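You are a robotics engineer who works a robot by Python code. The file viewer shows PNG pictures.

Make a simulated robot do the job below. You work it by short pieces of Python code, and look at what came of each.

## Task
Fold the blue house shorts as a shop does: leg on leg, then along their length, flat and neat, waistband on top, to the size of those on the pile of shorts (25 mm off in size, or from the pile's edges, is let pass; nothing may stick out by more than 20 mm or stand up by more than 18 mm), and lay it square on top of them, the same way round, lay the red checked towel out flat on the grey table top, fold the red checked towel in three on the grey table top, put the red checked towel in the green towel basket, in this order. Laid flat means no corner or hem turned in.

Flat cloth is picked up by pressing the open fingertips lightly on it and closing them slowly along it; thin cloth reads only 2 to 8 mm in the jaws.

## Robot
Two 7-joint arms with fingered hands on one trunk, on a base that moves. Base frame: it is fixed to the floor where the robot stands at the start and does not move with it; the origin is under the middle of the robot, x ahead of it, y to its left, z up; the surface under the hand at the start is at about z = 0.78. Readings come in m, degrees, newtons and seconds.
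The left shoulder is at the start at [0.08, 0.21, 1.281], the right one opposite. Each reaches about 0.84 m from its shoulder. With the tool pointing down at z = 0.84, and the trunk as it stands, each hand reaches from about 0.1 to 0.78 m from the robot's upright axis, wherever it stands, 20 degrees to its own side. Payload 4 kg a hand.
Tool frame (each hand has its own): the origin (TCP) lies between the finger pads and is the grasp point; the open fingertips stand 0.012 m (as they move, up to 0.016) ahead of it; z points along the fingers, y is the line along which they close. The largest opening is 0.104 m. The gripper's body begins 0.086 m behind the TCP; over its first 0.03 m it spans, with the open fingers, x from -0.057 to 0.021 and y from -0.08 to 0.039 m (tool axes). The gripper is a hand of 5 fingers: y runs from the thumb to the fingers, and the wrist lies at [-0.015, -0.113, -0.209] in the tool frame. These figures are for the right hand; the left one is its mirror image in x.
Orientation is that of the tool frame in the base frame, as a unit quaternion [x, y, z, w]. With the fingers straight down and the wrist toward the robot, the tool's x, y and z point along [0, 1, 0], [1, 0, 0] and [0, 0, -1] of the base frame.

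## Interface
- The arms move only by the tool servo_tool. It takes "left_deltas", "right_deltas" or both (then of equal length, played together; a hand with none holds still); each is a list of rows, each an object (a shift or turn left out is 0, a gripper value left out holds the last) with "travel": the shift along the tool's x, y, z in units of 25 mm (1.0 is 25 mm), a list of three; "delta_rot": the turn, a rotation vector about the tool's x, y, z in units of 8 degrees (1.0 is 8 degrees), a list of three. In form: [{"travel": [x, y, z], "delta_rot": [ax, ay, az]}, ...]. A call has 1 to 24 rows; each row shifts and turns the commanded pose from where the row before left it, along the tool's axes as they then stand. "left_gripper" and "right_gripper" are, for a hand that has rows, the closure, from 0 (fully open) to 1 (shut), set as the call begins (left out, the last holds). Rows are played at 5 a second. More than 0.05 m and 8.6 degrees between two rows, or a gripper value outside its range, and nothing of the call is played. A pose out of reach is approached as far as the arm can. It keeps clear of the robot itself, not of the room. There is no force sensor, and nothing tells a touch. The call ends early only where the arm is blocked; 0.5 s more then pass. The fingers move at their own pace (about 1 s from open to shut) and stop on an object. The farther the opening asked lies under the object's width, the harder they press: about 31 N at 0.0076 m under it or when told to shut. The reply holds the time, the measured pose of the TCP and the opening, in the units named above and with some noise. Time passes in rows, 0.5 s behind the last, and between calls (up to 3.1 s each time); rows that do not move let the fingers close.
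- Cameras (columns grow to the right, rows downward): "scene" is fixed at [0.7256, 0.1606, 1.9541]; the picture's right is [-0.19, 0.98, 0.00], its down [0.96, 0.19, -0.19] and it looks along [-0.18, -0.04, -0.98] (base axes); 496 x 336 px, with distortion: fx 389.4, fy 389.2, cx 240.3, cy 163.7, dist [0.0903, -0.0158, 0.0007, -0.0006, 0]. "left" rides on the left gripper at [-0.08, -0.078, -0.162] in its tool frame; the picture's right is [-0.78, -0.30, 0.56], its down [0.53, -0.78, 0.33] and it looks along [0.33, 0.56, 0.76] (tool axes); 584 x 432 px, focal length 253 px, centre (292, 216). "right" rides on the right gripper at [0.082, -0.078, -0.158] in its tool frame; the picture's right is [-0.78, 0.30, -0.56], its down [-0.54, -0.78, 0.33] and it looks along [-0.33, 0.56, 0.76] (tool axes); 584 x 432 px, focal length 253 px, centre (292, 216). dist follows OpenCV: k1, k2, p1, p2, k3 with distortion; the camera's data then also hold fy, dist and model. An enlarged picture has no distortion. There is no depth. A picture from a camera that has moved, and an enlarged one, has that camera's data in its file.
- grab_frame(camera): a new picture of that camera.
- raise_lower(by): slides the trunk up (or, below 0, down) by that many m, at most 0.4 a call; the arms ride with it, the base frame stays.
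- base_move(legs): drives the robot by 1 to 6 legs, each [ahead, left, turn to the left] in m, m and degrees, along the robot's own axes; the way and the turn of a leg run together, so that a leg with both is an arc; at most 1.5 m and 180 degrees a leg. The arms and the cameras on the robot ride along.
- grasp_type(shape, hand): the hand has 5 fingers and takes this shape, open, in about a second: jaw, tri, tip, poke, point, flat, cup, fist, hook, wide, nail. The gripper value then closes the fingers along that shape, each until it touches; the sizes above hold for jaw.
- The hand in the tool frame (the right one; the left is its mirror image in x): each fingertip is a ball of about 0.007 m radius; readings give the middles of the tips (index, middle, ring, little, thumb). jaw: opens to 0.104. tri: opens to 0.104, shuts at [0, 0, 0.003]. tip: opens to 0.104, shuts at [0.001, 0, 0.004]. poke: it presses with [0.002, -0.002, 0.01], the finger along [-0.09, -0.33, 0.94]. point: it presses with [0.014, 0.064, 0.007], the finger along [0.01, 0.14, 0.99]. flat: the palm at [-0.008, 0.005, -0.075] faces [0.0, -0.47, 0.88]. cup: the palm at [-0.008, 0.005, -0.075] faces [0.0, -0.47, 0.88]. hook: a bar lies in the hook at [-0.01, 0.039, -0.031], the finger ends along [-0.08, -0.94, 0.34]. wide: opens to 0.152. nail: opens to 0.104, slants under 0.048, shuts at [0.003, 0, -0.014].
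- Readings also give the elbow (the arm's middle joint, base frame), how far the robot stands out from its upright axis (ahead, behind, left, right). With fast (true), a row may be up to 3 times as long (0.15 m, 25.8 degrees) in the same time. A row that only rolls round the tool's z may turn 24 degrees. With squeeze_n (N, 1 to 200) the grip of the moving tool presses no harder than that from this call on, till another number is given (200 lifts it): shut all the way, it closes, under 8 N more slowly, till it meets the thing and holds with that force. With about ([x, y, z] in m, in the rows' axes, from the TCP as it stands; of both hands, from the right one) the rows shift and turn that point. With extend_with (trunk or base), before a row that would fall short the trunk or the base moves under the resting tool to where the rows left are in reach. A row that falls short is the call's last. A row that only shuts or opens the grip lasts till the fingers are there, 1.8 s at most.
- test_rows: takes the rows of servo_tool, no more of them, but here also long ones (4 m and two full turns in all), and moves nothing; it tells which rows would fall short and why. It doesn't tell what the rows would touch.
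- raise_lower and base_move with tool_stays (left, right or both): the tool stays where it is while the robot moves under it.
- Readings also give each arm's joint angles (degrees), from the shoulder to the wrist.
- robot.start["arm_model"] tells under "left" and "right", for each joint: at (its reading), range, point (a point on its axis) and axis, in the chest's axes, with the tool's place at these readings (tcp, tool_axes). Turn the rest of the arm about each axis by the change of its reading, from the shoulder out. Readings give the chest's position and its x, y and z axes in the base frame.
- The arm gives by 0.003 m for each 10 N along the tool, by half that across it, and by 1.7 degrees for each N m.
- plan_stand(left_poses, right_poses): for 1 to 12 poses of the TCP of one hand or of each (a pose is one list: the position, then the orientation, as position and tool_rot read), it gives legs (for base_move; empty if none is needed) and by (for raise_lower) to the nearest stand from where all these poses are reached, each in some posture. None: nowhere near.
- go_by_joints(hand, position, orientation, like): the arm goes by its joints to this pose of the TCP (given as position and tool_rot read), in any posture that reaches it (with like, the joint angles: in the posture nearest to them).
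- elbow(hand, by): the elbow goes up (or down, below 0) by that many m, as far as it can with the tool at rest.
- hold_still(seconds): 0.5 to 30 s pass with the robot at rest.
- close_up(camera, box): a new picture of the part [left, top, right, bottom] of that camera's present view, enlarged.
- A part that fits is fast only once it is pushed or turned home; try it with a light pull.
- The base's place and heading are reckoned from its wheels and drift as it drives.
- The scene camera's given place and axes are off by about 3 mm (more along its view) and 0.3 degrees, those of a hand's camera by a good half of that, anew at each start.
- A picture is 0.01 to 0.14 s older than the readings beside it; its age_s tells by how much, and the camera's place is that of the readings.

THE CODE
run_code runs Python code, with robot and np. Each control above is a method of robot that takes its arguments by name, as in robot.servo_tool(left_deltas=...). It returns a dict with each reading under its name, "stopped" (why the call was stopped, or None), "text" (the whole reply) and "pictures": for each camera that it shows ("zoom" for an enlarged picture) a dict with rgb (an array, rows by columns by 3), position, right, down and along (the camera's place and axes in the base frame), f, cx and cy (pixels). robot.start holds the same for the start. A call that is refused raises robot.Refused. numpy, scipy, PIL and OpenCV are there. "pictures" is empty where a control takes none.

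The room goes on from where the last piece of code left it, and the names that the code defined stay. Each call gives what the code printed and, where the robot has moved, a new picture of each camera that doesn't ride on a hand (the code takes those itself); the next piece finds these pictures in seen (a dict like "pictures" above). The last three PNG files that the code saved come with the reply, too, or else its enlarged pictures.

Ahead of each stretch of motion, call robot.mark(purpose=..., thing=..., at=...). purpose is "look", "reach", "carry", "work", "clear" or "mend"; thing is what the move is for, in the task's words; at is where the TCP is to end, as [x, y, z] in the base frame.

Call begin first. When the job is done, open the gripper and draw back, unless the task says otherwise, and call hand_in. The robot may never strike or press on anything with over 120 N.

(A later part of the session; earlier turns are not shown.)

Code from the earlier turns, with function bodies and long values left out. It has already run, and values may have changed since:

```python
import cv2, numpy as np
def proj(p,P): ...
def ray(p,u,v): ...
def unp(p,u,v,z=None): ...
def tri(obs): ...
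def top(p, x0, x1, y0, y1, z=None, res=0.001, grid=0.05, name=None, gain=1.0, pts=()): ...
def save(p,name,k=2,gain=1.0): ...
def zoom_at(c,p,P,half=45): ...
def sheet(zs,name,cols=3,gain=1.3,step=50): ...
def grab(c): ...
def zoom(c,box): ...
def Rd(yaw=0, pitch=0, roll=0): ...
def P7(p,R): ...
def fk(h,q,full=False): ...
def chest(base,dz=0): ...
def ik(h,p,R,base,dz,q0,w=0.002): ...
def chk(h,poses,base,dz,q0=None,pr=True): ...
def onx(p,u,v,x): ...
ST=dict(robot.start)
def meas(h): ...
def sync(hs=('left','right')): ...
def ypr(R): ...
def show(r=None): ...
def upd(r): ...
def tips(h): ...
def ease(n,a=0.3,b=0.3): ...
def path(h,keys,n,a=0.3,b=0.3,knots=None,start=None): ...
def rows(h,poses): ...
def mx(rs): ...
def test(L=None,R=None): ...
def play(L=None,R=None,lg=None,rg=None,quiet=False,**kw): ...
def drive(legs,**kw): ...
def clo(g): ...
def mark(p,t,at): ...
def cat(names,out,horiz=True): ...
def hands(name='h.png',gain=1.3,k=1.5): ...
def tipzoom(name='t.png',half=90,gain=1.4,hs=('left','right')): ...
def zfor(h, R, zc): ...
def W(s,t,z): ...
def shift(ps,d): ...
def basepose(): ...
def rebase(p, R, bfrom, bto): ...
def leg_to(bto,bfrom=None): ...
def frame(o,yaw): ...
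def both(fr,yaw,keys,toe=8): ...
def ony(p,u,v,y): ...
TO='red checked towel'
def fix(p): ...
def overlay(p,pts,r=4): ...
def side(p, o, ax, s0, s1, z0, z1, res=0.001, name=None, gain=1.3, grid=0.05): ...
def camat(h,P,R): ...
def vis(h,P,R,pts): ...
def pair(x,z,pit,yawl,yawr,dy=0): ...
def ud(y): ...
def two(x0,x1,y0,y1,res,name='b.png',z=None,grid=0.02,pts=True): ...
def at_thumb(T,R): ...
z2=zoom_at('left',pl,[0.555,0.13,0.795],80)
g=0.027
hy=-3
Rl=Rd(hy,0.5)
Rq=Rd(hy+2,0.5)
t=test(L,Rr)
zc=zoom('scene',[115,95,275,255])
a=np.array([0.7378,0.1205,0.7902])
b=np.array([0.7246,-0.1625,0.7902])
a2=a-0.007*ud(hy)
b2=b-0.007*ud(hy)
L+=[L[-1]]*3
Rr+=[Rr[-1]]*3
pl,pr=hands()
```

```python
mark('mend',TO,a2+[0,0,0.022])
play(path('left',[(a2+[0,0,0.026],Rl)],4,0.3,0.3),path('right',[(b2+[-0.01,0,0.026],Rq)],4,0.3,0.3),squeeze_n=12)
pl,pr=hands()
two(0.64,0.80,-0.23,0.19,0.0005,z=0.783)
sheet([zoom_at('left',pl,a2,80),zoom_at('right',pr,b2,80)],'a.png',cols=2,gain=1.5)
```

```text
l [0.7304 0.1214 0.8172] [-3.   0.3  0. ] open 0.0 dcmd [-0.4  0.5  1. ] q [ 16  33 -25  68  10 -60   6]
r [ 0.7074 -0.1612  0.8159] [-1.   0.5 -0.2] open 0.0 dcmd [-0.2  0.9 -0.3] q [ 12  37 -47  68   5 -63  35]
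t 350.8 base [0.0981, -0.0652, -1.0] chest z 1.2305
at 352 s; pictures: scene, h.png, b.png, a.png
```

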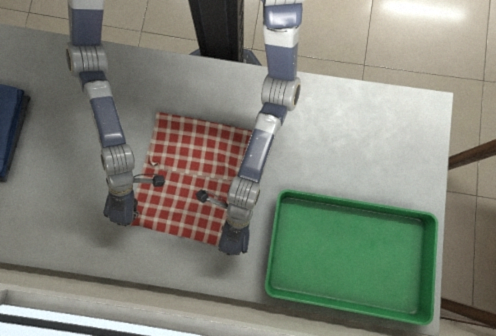

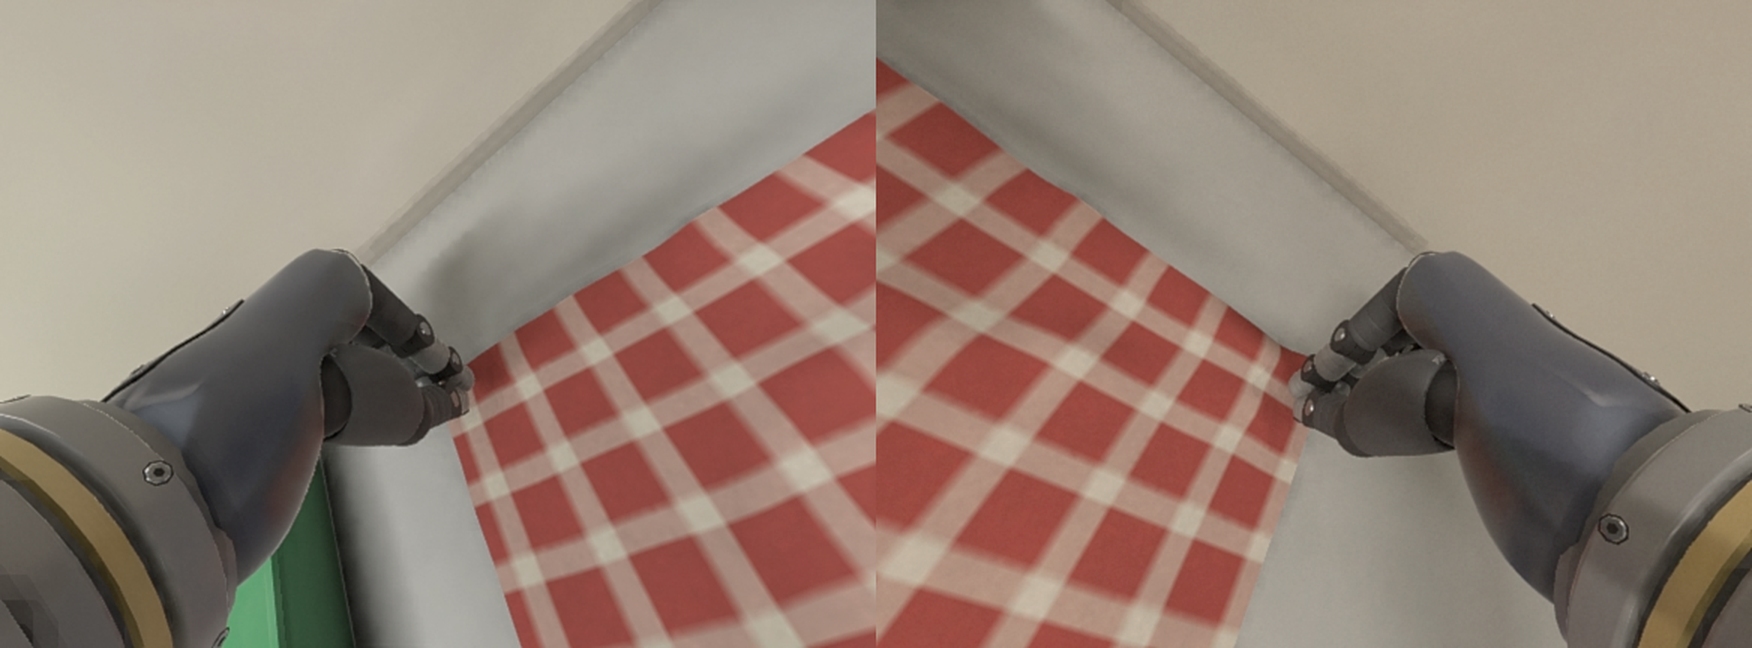

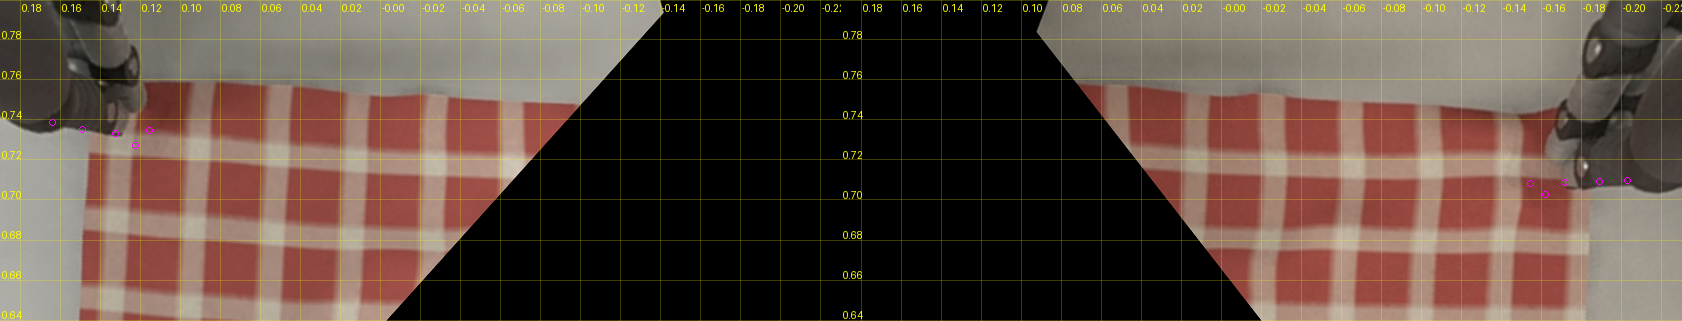

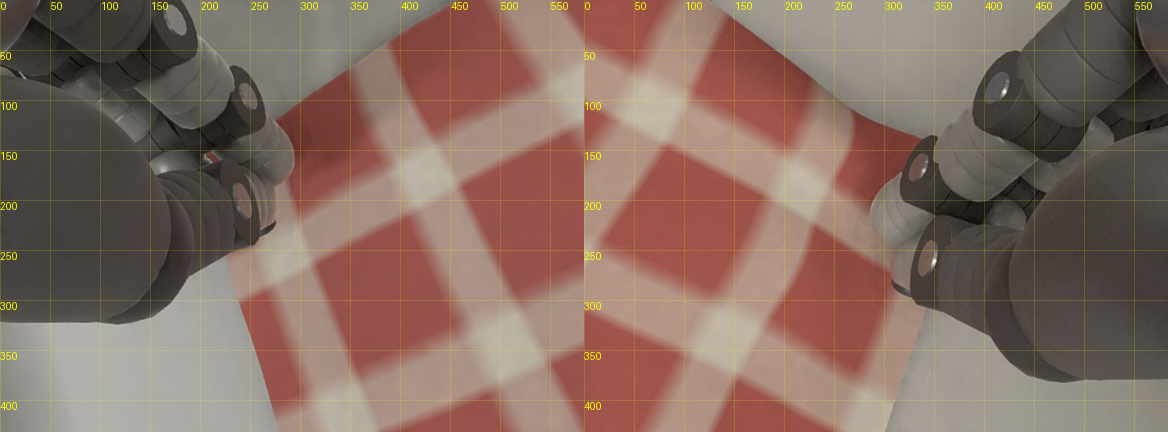

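```python
g=0.042
a=np.array([0.7575,0.1195,0.7902])-(g/2+0.007)*ud(hy);b=np.array([0.7435,-0.1635,0.7902])-(g/2+0.007)*ud(hy)
mark('reach',TO,a)
play(path('left',[(a+[0,0,0.014],Rl),(a,Rl)],6,0.4,0.4),path('right',[(b+[0,0,0.014],Rq),(b,Rq)],6,0.4,0.4),lg=clo(g),rg=clo(g))
print(np.round(tips('left'),4),np.round(tips('right'),4))
a2=a-0.011*ud(hy);b2=b-0.011*ud(hy)
L=path('left',[(a2,Rl)],4,0.1,0.1);Rr=path('right',[(b2,Rq)],4,0.1,0.1);L+=[L[-1]]*3;Rr+=[Rr[-1]]*3
play(L,Rr,lg=1.0,rg=1.0,squeeze_n=6)
pl,pr=hands()
sheet([zoom_at('left',pl,a2,60),zoom_at('right',pr,b2,60)],'a.png',cols=2,gain=1.5)
for h in('left','right'):
    T=tips(h);print(h,np.round(np.linalg.norm(T[:2]-T[4],axis=1),4))
```

```text
l [0.7289 0.1209 0.7928] [-3.1  0.4 -0.1] open 0.0408 dcmd [-0.6 -0.1  2.6] q [ 16  32 -25  64   9 -56   6]
r [ 0.7157 -0.1607  0.7927] [-1.   0.5 -0.2] open 0.042 dcmd [0.2 1.3 2.5] q [ 10  37 -47  62   5 -58  36]
t 353.6 base [0.0981, -0.0652, -1.0] chest z 1.2307
[[0.7579 0.1136 0.7892]
 [0.7573 0.1306 0.7889]
 [0.7591 0.1476 0.7928]
 [0.7623 0.1613 0.8054]
 [0.7004 0.1225 0.7898]] [[ 0.7438 -0.1559  0.7887]
 [ 0.7438 -0.172   0.7892]
 [ 0.7436 -0.1881  0.7931]
 [ 0.7449 -0.2044  0.8047]
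 [ 0.6858 -0.1608  0.7898]]
l [0.7188 0.1216 0.7943] [-3.1  0.6  0.1] open 0.0 dcmd [0.2 0.1 4.1] q [ 16  30 -25  67   9 -57   6]
r [ 0.7051 -0.1599  0.7938] [-1.   0.6 -0.1] open 0.0 dcmd [0.5 1.6 3.6] q [ 12  36 -47  65   4 -59  36]
t 355.5 base [0.0981, -0.0652, -1.0] chest z 1.2306
left [0.0176 0.0196]
right [0.0208 0.0196]
at 356 s; pictures: scene, h.png, a.png
```

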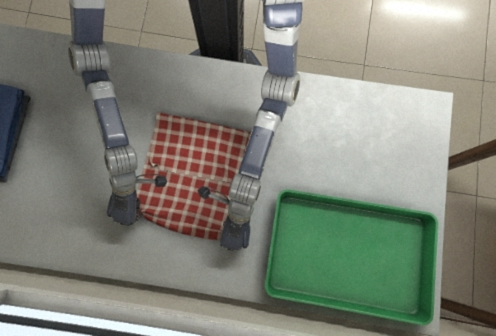

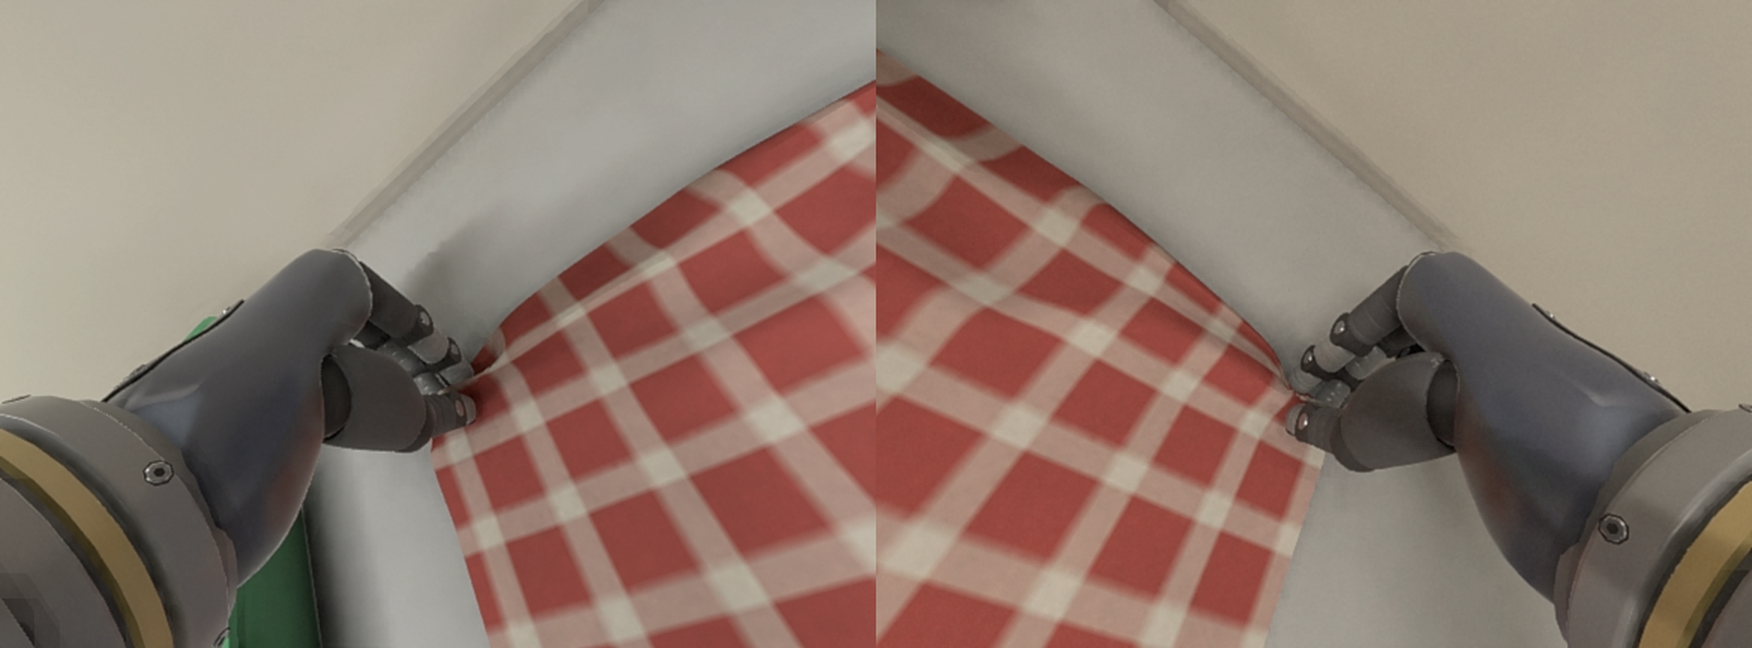

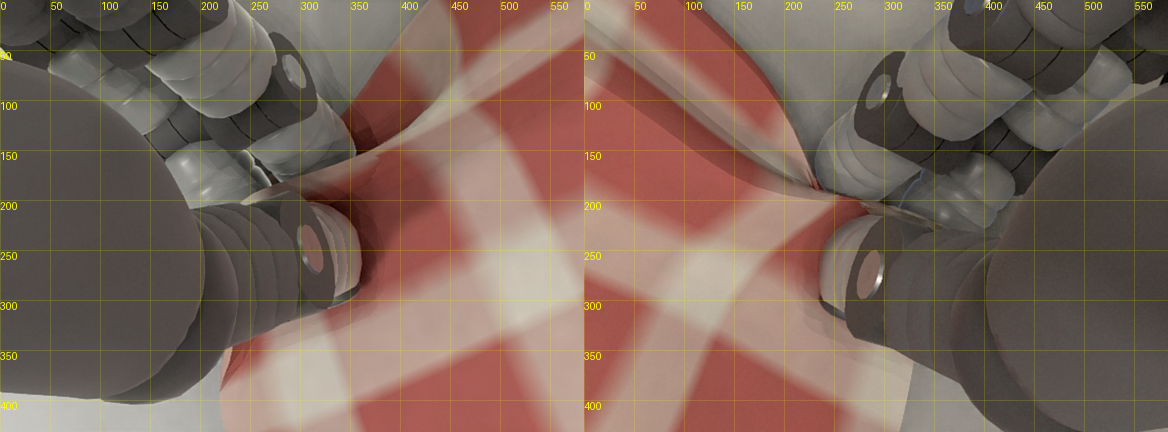

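```python
KL=[([0.690,0.121,0.826],Rd(-3,5)),([0.578,0.125,0.908],Rd(-4,25)),([0.512,0.129,0.868],Rd(-5,38)),([0.452,0.132,0.816],Rd(-6,45))]
KR=[([0.677,-0.158,0.826],Rd(-1,5)),([0.570,-0.149,0.904],Rd(0,25)),([0.510,-0.145,0.866],Rd(1,38)),([0.454,-0.142,0.816],Rd(2,45))]
kn=[0,0.13,0.54,0.77,1]
L=path('left',KL,20,0.2,0.25,knots=kn);Rr=path('right',KR,20,0.2,0.25,knots=kn)
print(np.round([np.linalg.norm(camat('left',*a_)['position']-camat('right',*b_)['position']) for a_,b_ in zip(L,Rr)],2))
t=test(L,Rr)
if 'every row is in reach' in t:
    mark('work',TO,KL[-1][0])
    play(L,Rr,squeeze_n=9)
    pl,pr=hands()
    zc=zoom('scene',[115,85,285,215]);top(zc,0.33,0.63,-0.24,0.22,res=0.0006,name='c.png',gain=1.2,grid=0.02)
```

```text
[0.13 0.13 0.13 0.12 0.12 0.12 0.12 0.12 0.12 0.12 0.13 0.13 0.13 0.13 0.13 0.14 0.14 0.14 0.14 0.14]
L max (np.float64(0.024), np.float64(3.6))
R max (np.float64(0.023), np.float64(3.6))
every row is in reach
left fingertips at the last pose, as now bent (base frame): [[0.459, 0.126, 0.817], [0.46, 0.143, 0.816], [0.454, 0.16, 0.816], [0.449, 0.175, 0.826], [0.448, 0.133, 0.807]]
right fingertips at the last pose, as now bent (base frame): [[0.461, -0.135, 0.815], [0.46, -0.152, 0.815], [0.456, -0.168, 0.815], [0.448, -0.183, 0.825], [0.449, -0.143, 0.806]]
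l [0.4517 0.1324 0.8162] [-5.9 45.2 -0.1] open 0.0 dcmd [-0.3  0.4  0.2] q [-46 -48  11 101  59  38 -37]
r [ 0.4541 -0.1412  0.8161] [ 2.  44.6 -0.2] open 0.0 dcmd [0.1 0.8 0.1] q [ -19  -33  -20   97 -119  -39  118]
t 362.1 base [0.0981, -0.0652, -1.0] chest z 1.2301
at 362 s; pictures: scene, h.png, c.png
```

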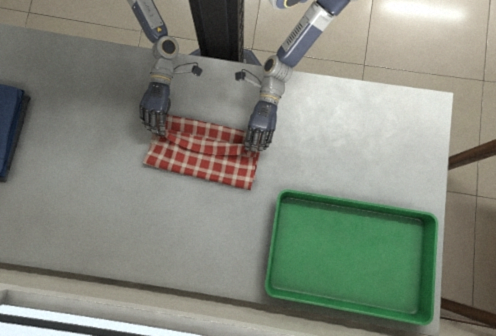

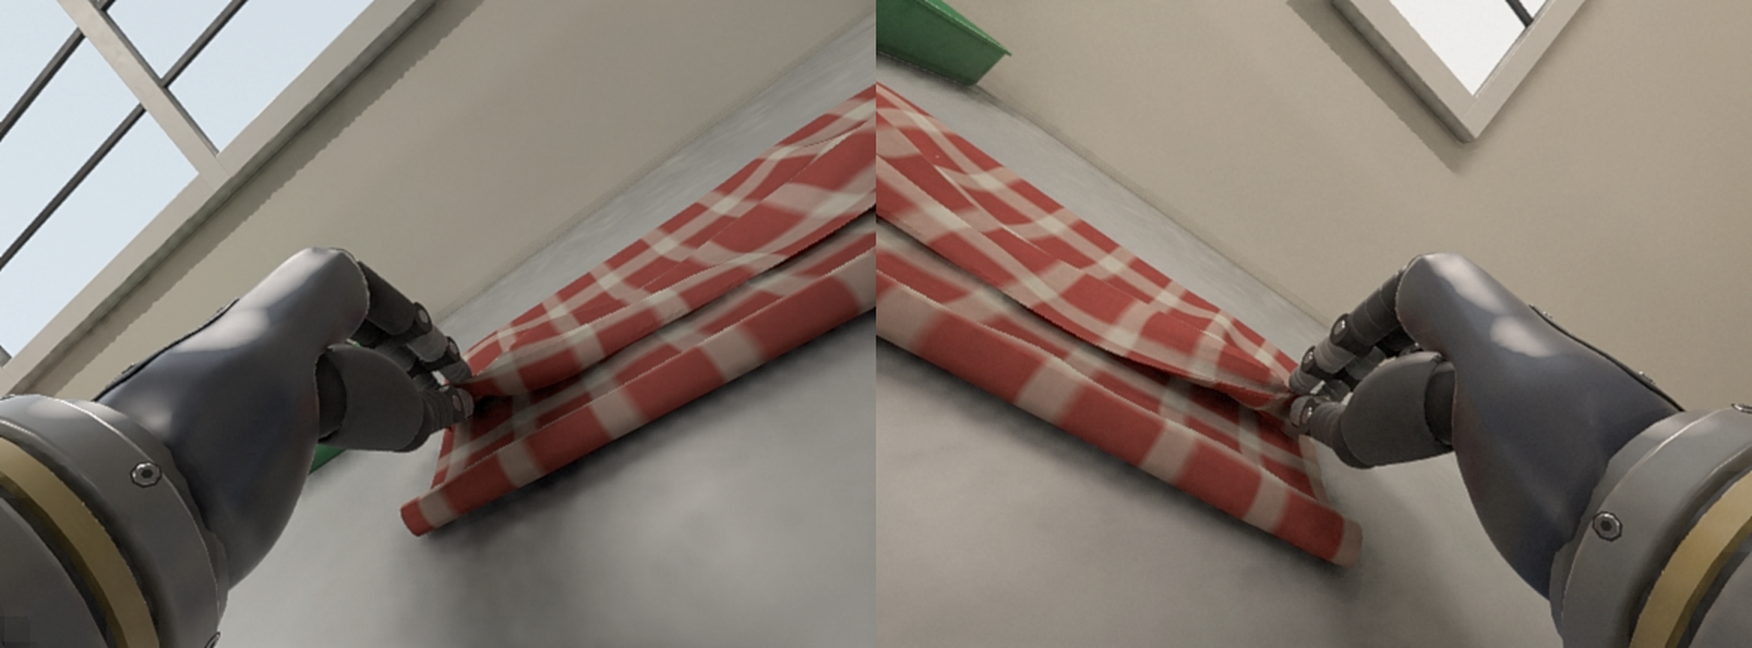

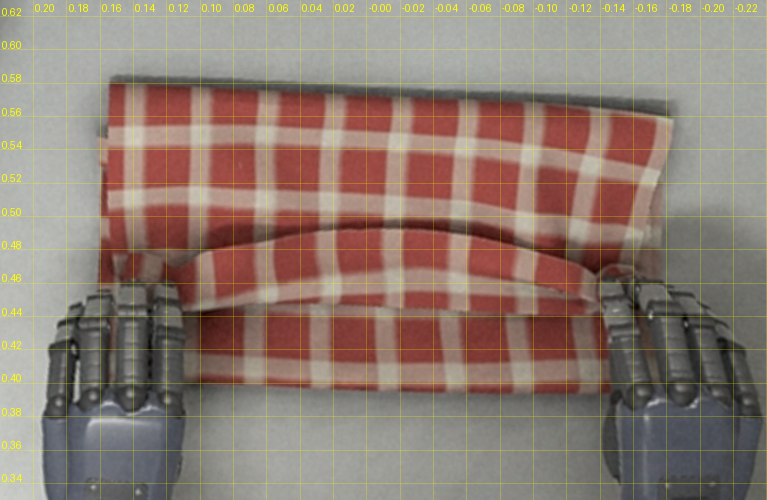

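```python
zl=zoom('left',[300,60,584,270]);zr=zoom('right',[0,60,284,270]);zc=zoom('scene',[155,120,255,187])
sheet([zl,zr,zc],'a.png',cols=2,gain=1.5)
```

```text
at 362 s; pictures: a.png
```

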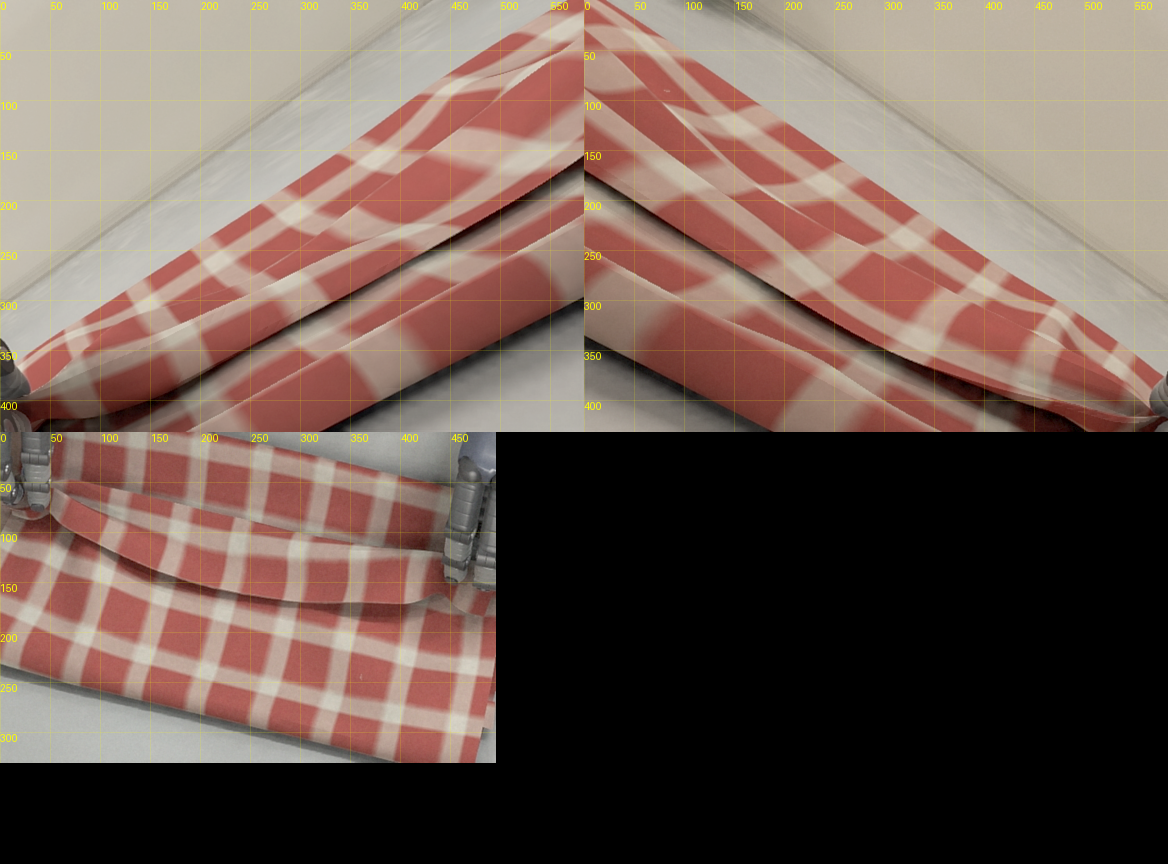

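```python
cp=[(113,123),(171,146),(229,160),(290,168),(353,171),(412,171)]
for nm,z_,pts in [('L',zl,[(165,312),(250,272),(345,207),(475,122)]),('R',zr,[(462,338),(365,288),(255,232)])]:
    for q_ in pts:
        best=sorted([(tri([(z_,*q_),(zc,*c_)])[1][0],i) for i,c_ in enumerate(cp)])[0]
        print(nm,'S',best[1]+2,np.round(tri([(z_,*q_),(zc,*cp[best[1]])])[0],3),round(best[0],4))
```

```text
L S 6 [0.49  0.062 0.802] 0.0022
L S 5 [0.494 0.024 0.795] 0.0008
L S 4 [ 0.496 -0.015  0.796] 0.0027
L S 3 [ 0.491 -0.056  0.797] 0.0078
R S 2 [ 0.489 -0.088  0.803] 0.0013
R S 3 [ 0.495 -0.049  0.798] 0.0007
R S 4 [ 0.496 -0.009  0.794] 0.0036
at 362 s; pictures: none, as the robot has not moved
```

```python
Rr=path('right',[([0.445,-0.142,0.84],Rd(4,40)),([0.49,-0.06,0.885],Rd(25,18)),([0.522,0.03,0.875],Rd(42,0))],12,0.3,0.3)
t=test(None,Rr);assert 'every row is in reach' in t
mark('work',TO,[0.515,0.05,0.797])
play(None,Rr,rg=clo(0.03))
r=upd(robot.grasp_type(shape='poke',hand='right'));show(r);print(ST['right_fingertips'],ST['right_shape'])
pl,pr=hands()
zc=zoom('scene',[115,85,285,215]);top(zc,0.33,0.63,-0.24,0.22,res=0.0006,name='c.png',gain=1.2,grid=0.02)
```

```text
R max (np.float64(0.03), np.float64(7.1))
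every row is in reach
right fingertips at the last pose, as now bent (base frame): [[0.522, 0.039, 0.87], [0.533, 0.024, 0.87], [0.541, 0.011, 0.874], [0.551, 0.0, 0.887], [0.517, 0.024, 0.872]]
l [0.4524 0.1327 0.8157] [-5.9 45.1 -0.1] open 0.0 dcmd [ 0.4  0.7 -0.3] q [-46 -48  11 101  59  38 -38]
r [0.5232 0.0304 0.8748] [41.9 -0.2 -0.3] open 0.0305 dcmd [ 1.2  0.4 -0.2] q [-30  21 -13  94   4 -78   1]
t 365.7 base [0.0981, -0.0652, -1.0] chest z 1.2297
l [0.4523 0.1327 0.8158] [-5.9 45.1 -0.1] open 0.0 dcmd [ 0.3  0.7 -0.2] q [-46 -48  11 101  59  38 -38]
r [0.5232 0.0304 0.875 ] [41.9 -0.2 -0.3] open 0.0 dcmd [1.2 0.4 0. ] q [-30  21 -13  94   4 -78   1]
t 367.3 base [0.0981, -0.0652, -1.0] chest z 1.2297
[[0.0024, 0.0059, 0.0039], [-0.0099, -0.0027, -0.0408], [-0.0256, -0.0077, -0.0505], [-0.0385, -0.0086, -0.0566], [0.0098, 0.0011, -0.039]] poke
at 367 s; pictures: scene, h.png, c.png
```

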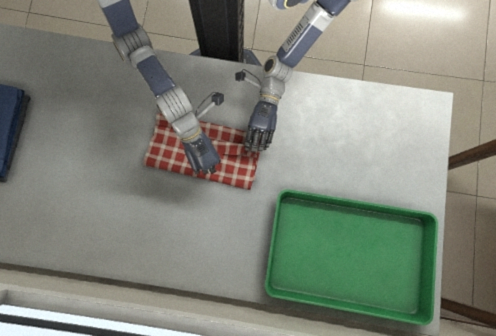

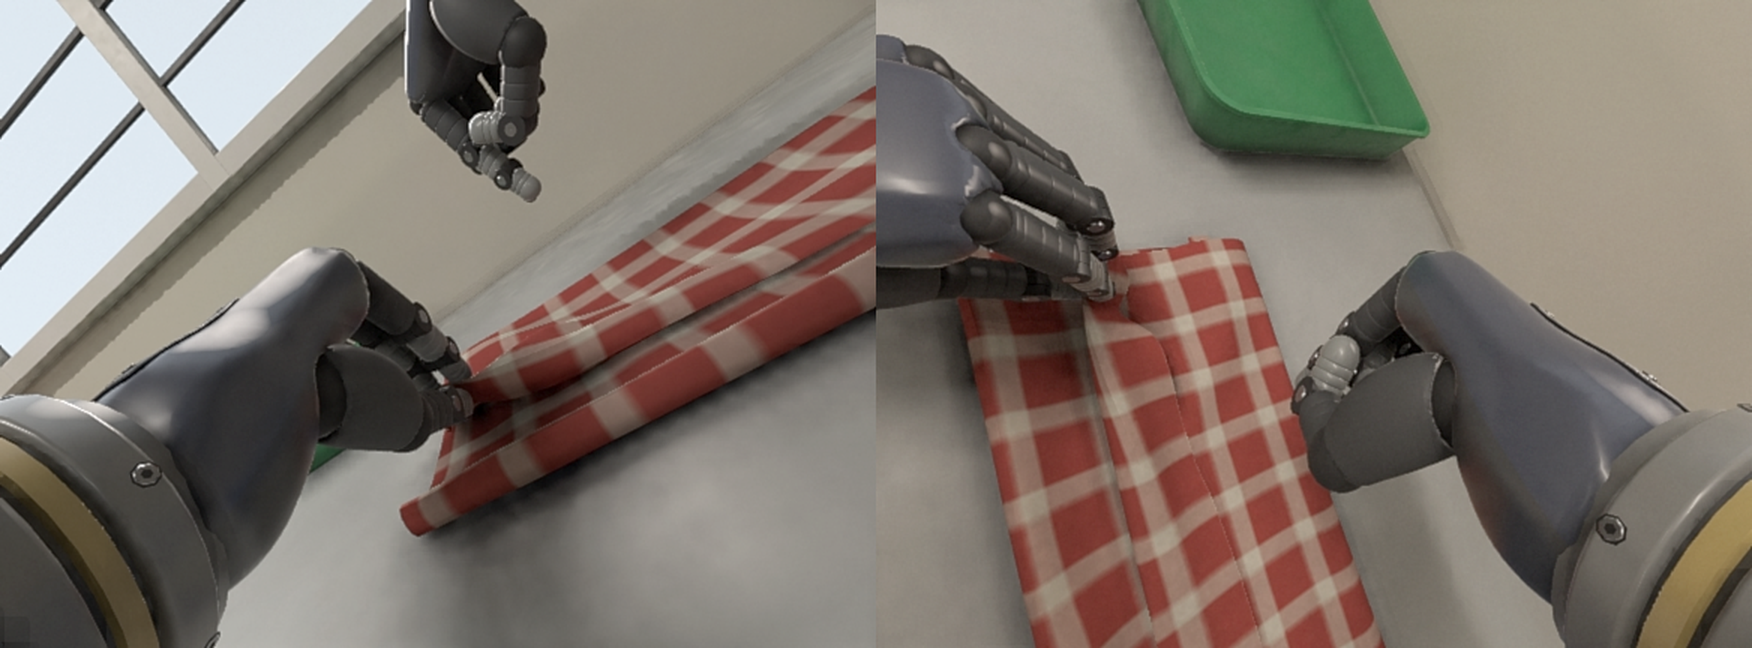

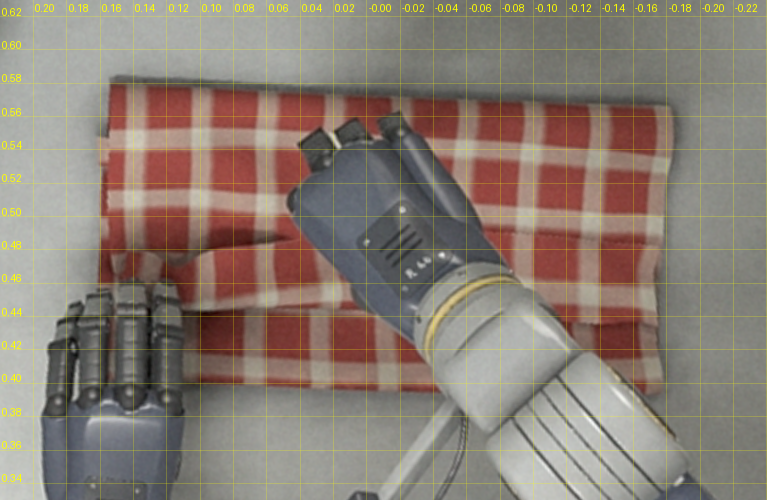

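```python
PK=np.array([0.0024,0.0059,0.0039])
def at_tip(T,R,pk=PK): return (np.array(T)-R.apply(pk),R)
Rz=Rd(42,0)
Ra=path('right',[at_tip([0.512,0.068,0.815],Rz),at_tip([0.505,0.068,0.7945],Rz)],6,0.3,0.25)
Rb=path('right',[at_tip([0.480,0.064,0.7937],Rz),at_tip([0.460,0.042,0.794],Rz),at_tip([0.453,0.0,0.7945],Rz),at_tip([0.451,-0.03,0.7945],Rz)],10,0.15,0.25,start=Ra[-1])
t=test(None,Ra+Rb);assert 'every row is in reach' in t
mark('work',TO,[0.44,-0.17,0.80])
play(None,Ra+Rb)
pl,pr=hands()
zc=zoom('scene',[115,85,285,215]);top(zc,0.33,0.63,-0.24,0.22,res=0.0006,name='c.png',gain=1.2,grid=0.02)
```

```text
R max (np.float64(0.02), np.float64(0.0))
every row is in reach
right fingertips at the last pose, as now bent (base frame): [[0.452, -0.03, 0.794], [0.453, -0.044, 0.839], [0.461, -0.058, 0.848], [0.468, -0.069, 0.855], [0.443, -0.027, 0.837]]
l [0.452  0.1325 0.816 ] [-5.9 45.1 -0.1] open 0.0 dcmd [0.  0.5 0. ] q [-46 -48  11 101  59  38 -38]
r [ 0.4487 -0.0357  0.7989] [41.9 -0.2 -0.2] open 0.0 dcmd [0.5 0.  0.5] q [-28  -4 -11 105   2 -64  -5]
t 370.9 base [0.0981, -0.0652, -1.0] chest z 1.2297
at 371 s; pictures: scene, h.png, c.png
```

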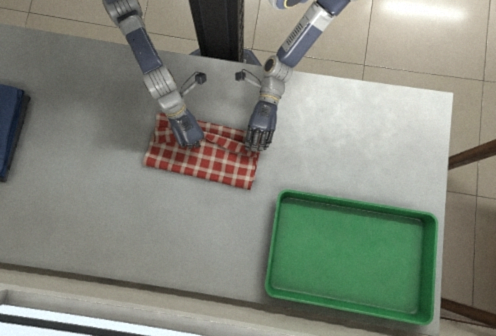

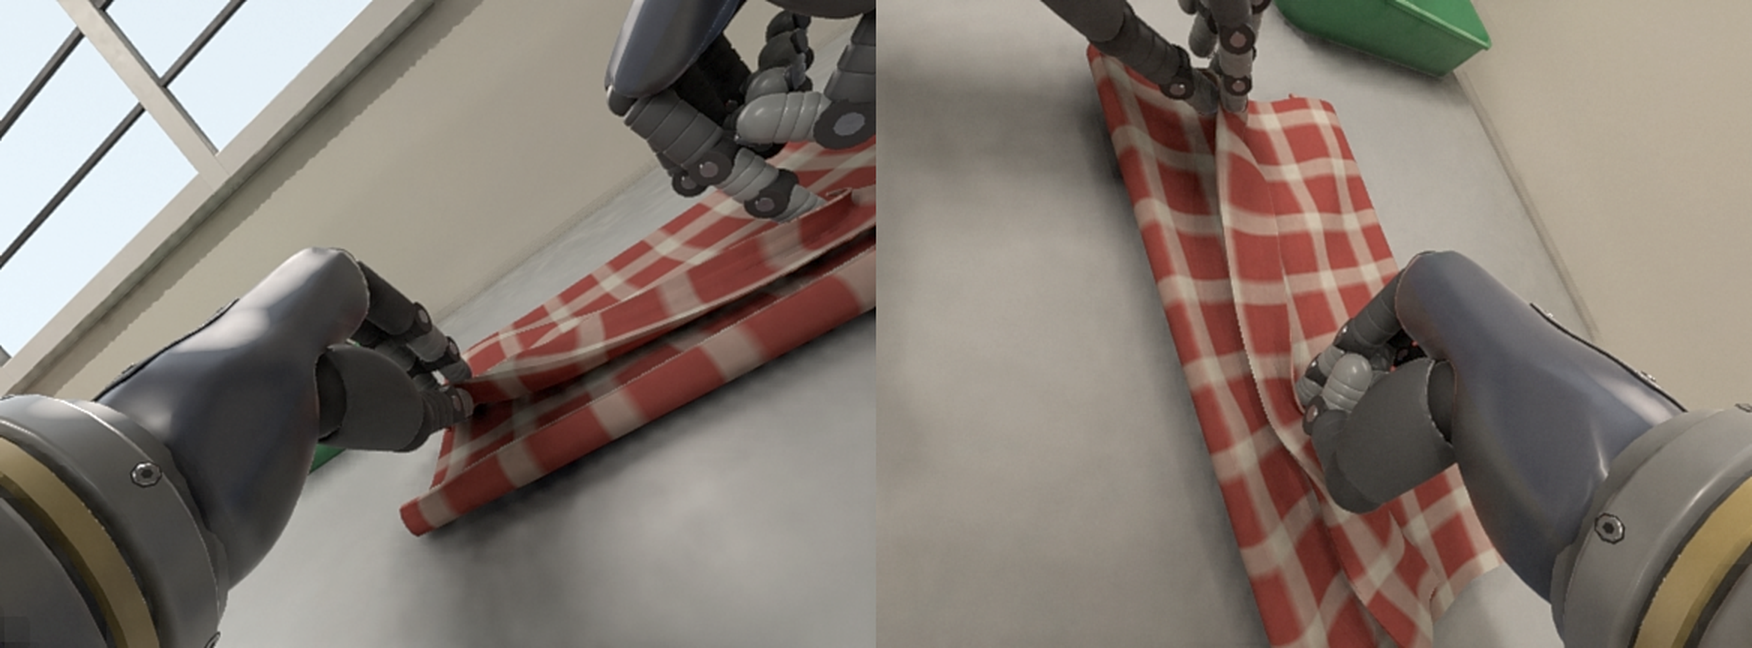

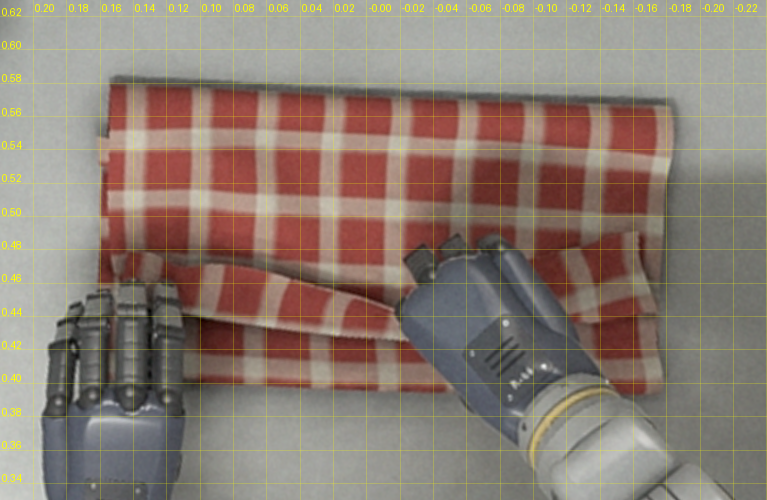

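```python
zl=zoom('left',[440,70,584,200]);zr=zoom('right',[220,220,420,432])
sheet([zl,zr],'a.png',cols=2,gain=1.6)
```

```text
at 371 s; pictures: a.png
```

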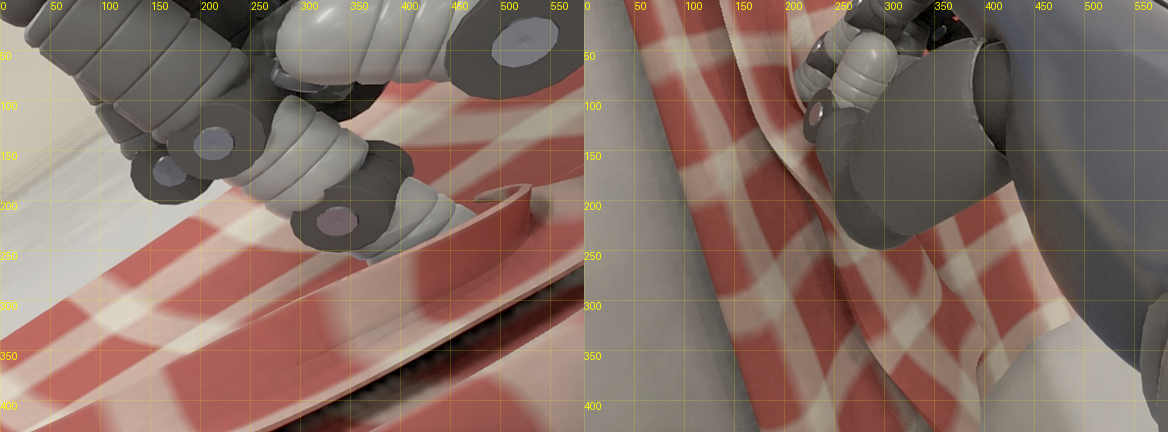

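```python
Rb=path('right',[at_tip([0.432,-0.04,0.7975],Rz),at_tip([0.412,-0.06,0.803],Rz),at_tip([0.408,-0.085,0.804],Rz)],7,0.25,0.3)
play(None,Rb)
pl,pr=hands()
zc=zoom('scene',[115,85,285,215]);top(zc,0.33,0.63,-0.24,0.22,res=0.0006,name='c.png',gain=1.2,grid=0.02)
```

```text
l [0.4519 0.1324 0.816 ] [-5.9 45.2 -0.1] open 0.0 dcmd [-0.1  0.4  0. ] q [-46 -48  11 101  59  38 -38]
r [ 0.406  -0.0896  0.8072] [41.9 -0.2 -0.3] open 0.0 dcmd [ 0.8  1.1 -0.7] q [-26 -17  -6 116   6 -63 -13]
t 373.4 base [0.0981, -0.0652, -1.0] chest z 1.2297
at 373 s; pictures: scene, h.png, c.png
```

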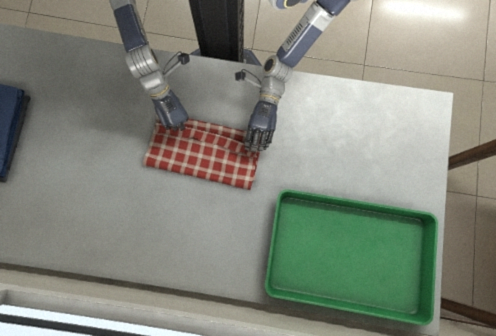

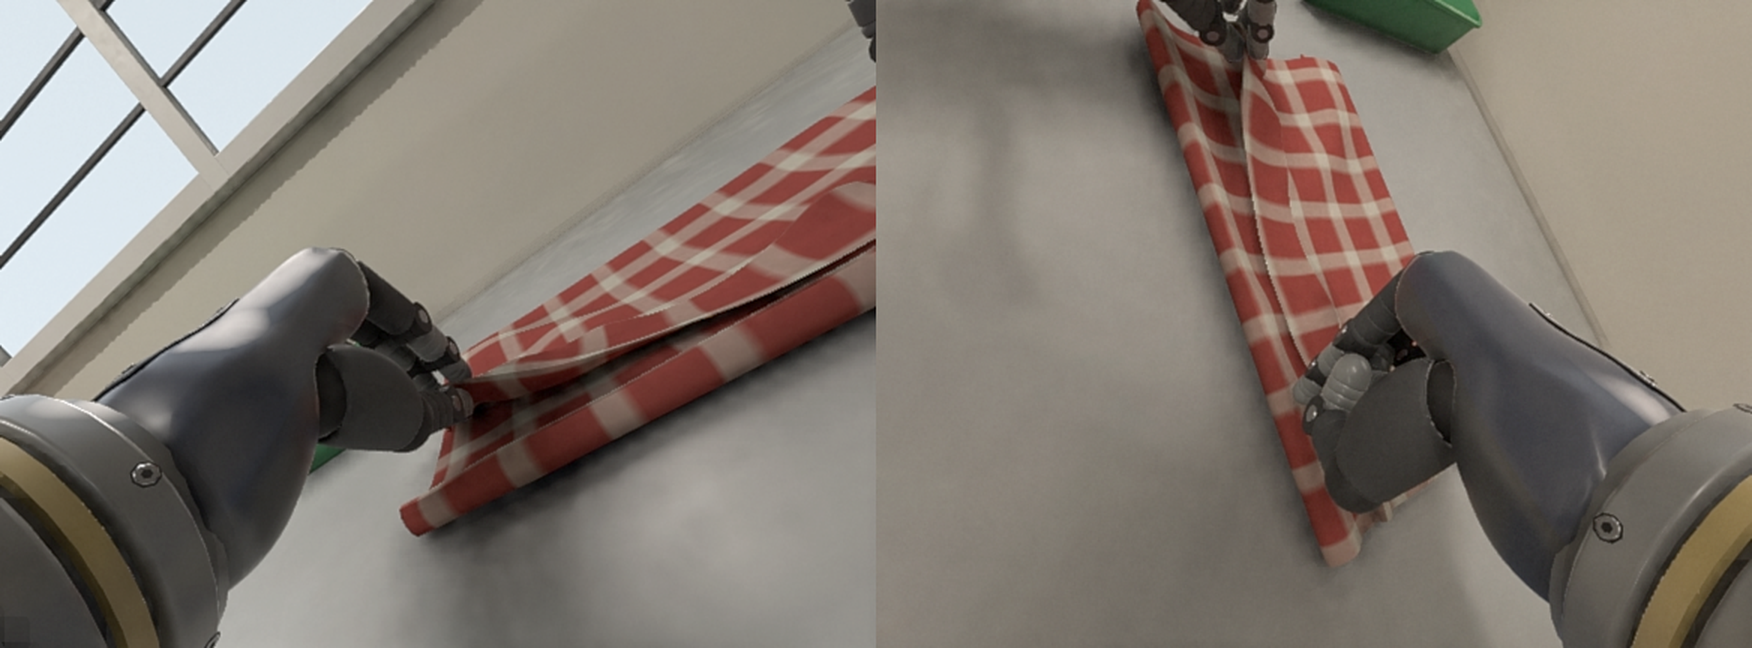

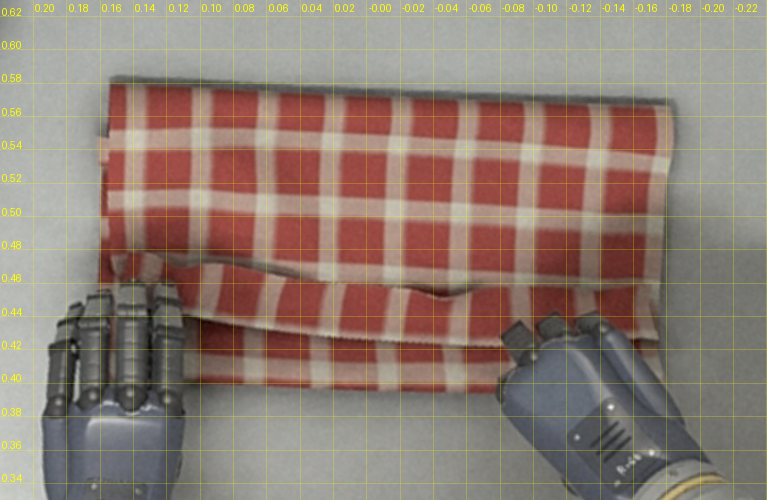

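```python
Rz=Rd(35,-12)
Rb=path('right',[at_tip([0.412,-0.083,0.83],Rd(42,0)),at_tip([0.46,-0.05,0.85],Rd(38,-6)),at_tip([0.497,-0.02,0.835],Rz)],9,0.3,0.3)
t=test(None,Rb);assert 'every row is in reach' in t
mark('mend',TO,Rb[-1][0])
play(None,Rb)
pl,pr=hands()
zl=zoom('left',[300,60,584,270]);zr=zoom('right',[130,0,430,222]);zr2=zoom('right',[170,220,456,432]);zc=zoom('scene',[145,110,265,190])
sheet([zl,zr,zc,zr2],'a.png',cols=2,gain=1.5)
```

```text
R max (np.float64(0.026), np.float64(2.8))
every row is in reach
right fingertips at the last pose, as now bent (base frame): [[0.494, -0.022, 0.836], [0.505, -0.028, 0.886], [0.513, -0.042, 0.895], [0.52, -0.052, 0.902], [0.496, -0.016, 0.88]]
l [0.4523 0.1326 0.8158] [-5.9 45.1 -0.1] open 0.0 dcmd [ 0.3  0.6 -0.2] q [-46 -48  11 101  59  38 -38]
r [ 0.4947 -0.0238  0.8398] [ 35.3 -12.   -0.1] open 0.0 dcmd [ 0.4  1.  -0.2] q [-29  17 -10  95   2 -87   4]
t 376.4 base [0.0981, -0.0652, -1.0] chest z 1.2297
at 376 s; pictures: scene, h.png, a.png
```

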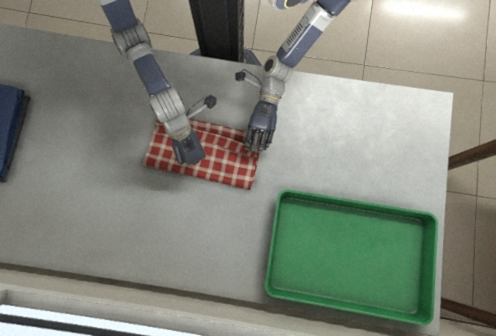

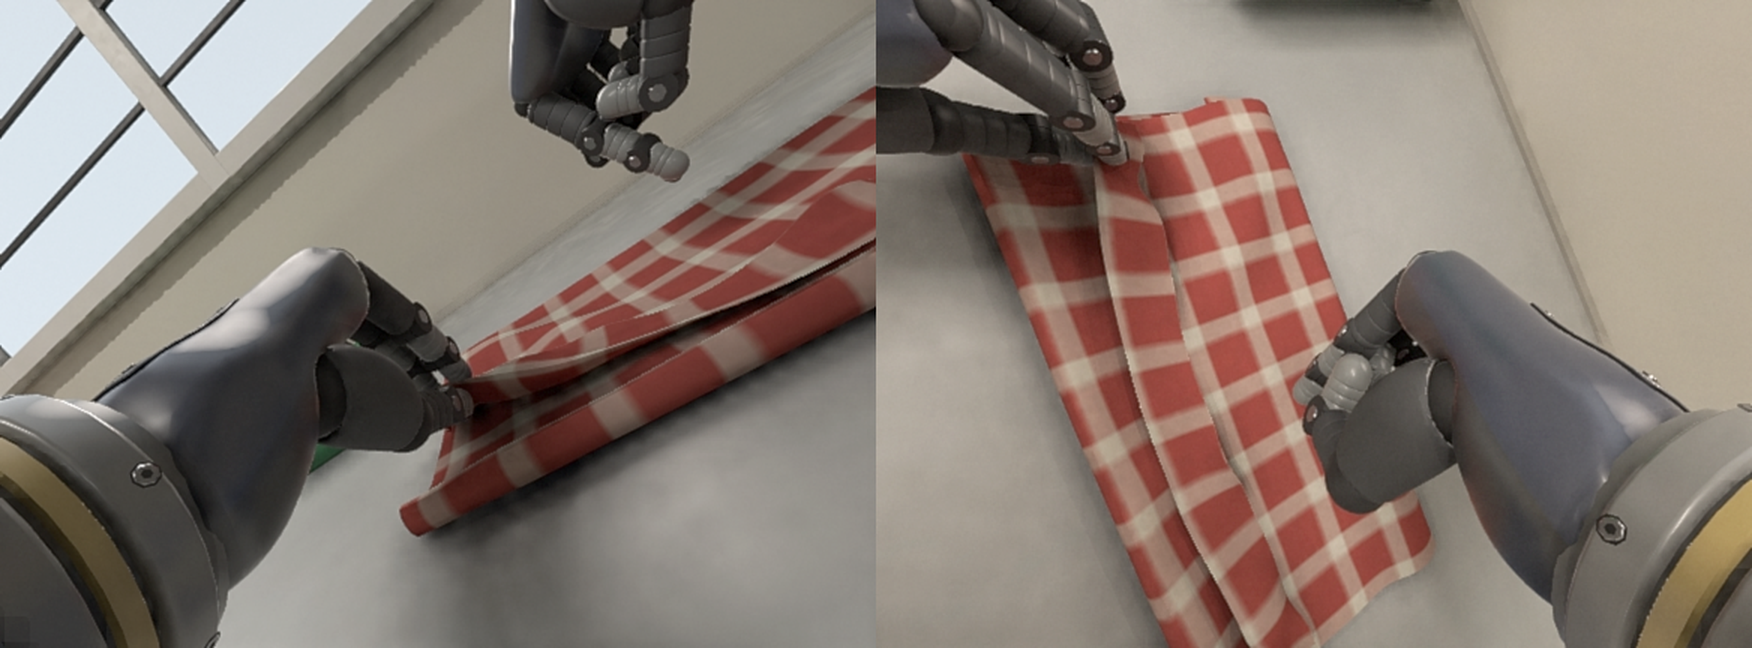

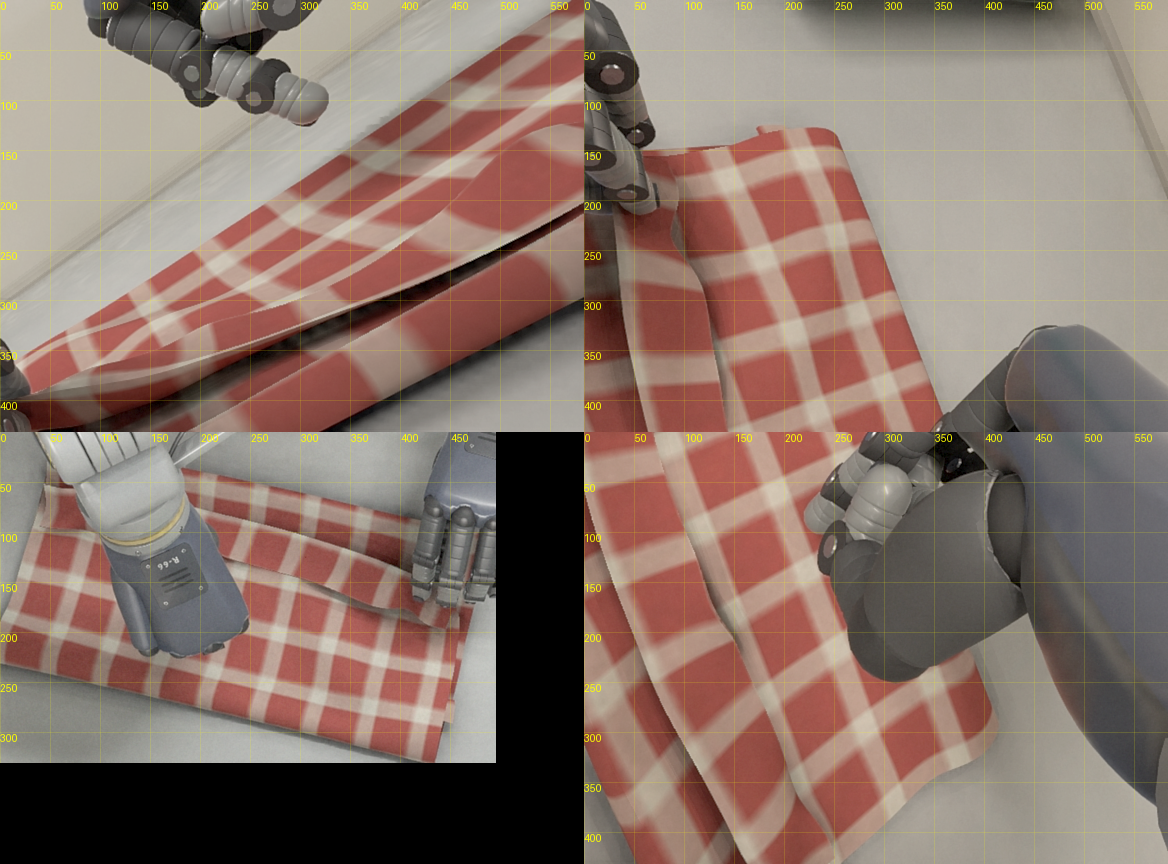

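```python
def rp_(u,v): return (pr,(u-876)/1.5,v/1.5)
for nm,a_,b_ in [('edge S7',(1160,218),(88,352)),('edge S6',(1172,287),(200,328)),('edge S5',(1188,365),(312,290)),('edge S4',(1215,420),(440,210)),('edge S3',(1238,480),(560,125)),
                 ('crease S7',(1100,205),(112,380)),('crease S6',(1112,285),(195,362)),('crease S5',(1128,365),(330,316)),('crease S4',(1148,438),(490,252))]:
    X,e=tri([rp_(*a_),(zl,*b_)]);print(nm,np.round(X,3),np.round(e[0],4))
top(pr,0.37,0.52,-0.20,0.17,res=0.0004,name='b.png',gain=1.4,grid=0.02,z=0.795)
```

```text
edge S7 [0.472 0.092 0.811] 0.0016
edge S6 [0.465 0.055 0.798] 0.0008
edge S5 [0.458 0.016 0.791] 0.0026
edge S4 [ 0.457 -0.022  0.792] 0.0016
edge S3 [ 0.454 -0.057  0.796] 0.0016
crease S7 [0.447 0.096 0.809] 0.0069
crease S6 [0.438 0.065 0.801] 0.0011
crease S5 [0.43  0.026 0.794] 0.0002
crease S4 [ 0.424 -0.012  0.79 ] 0.0004
at 376 s; pictures: b.png
```

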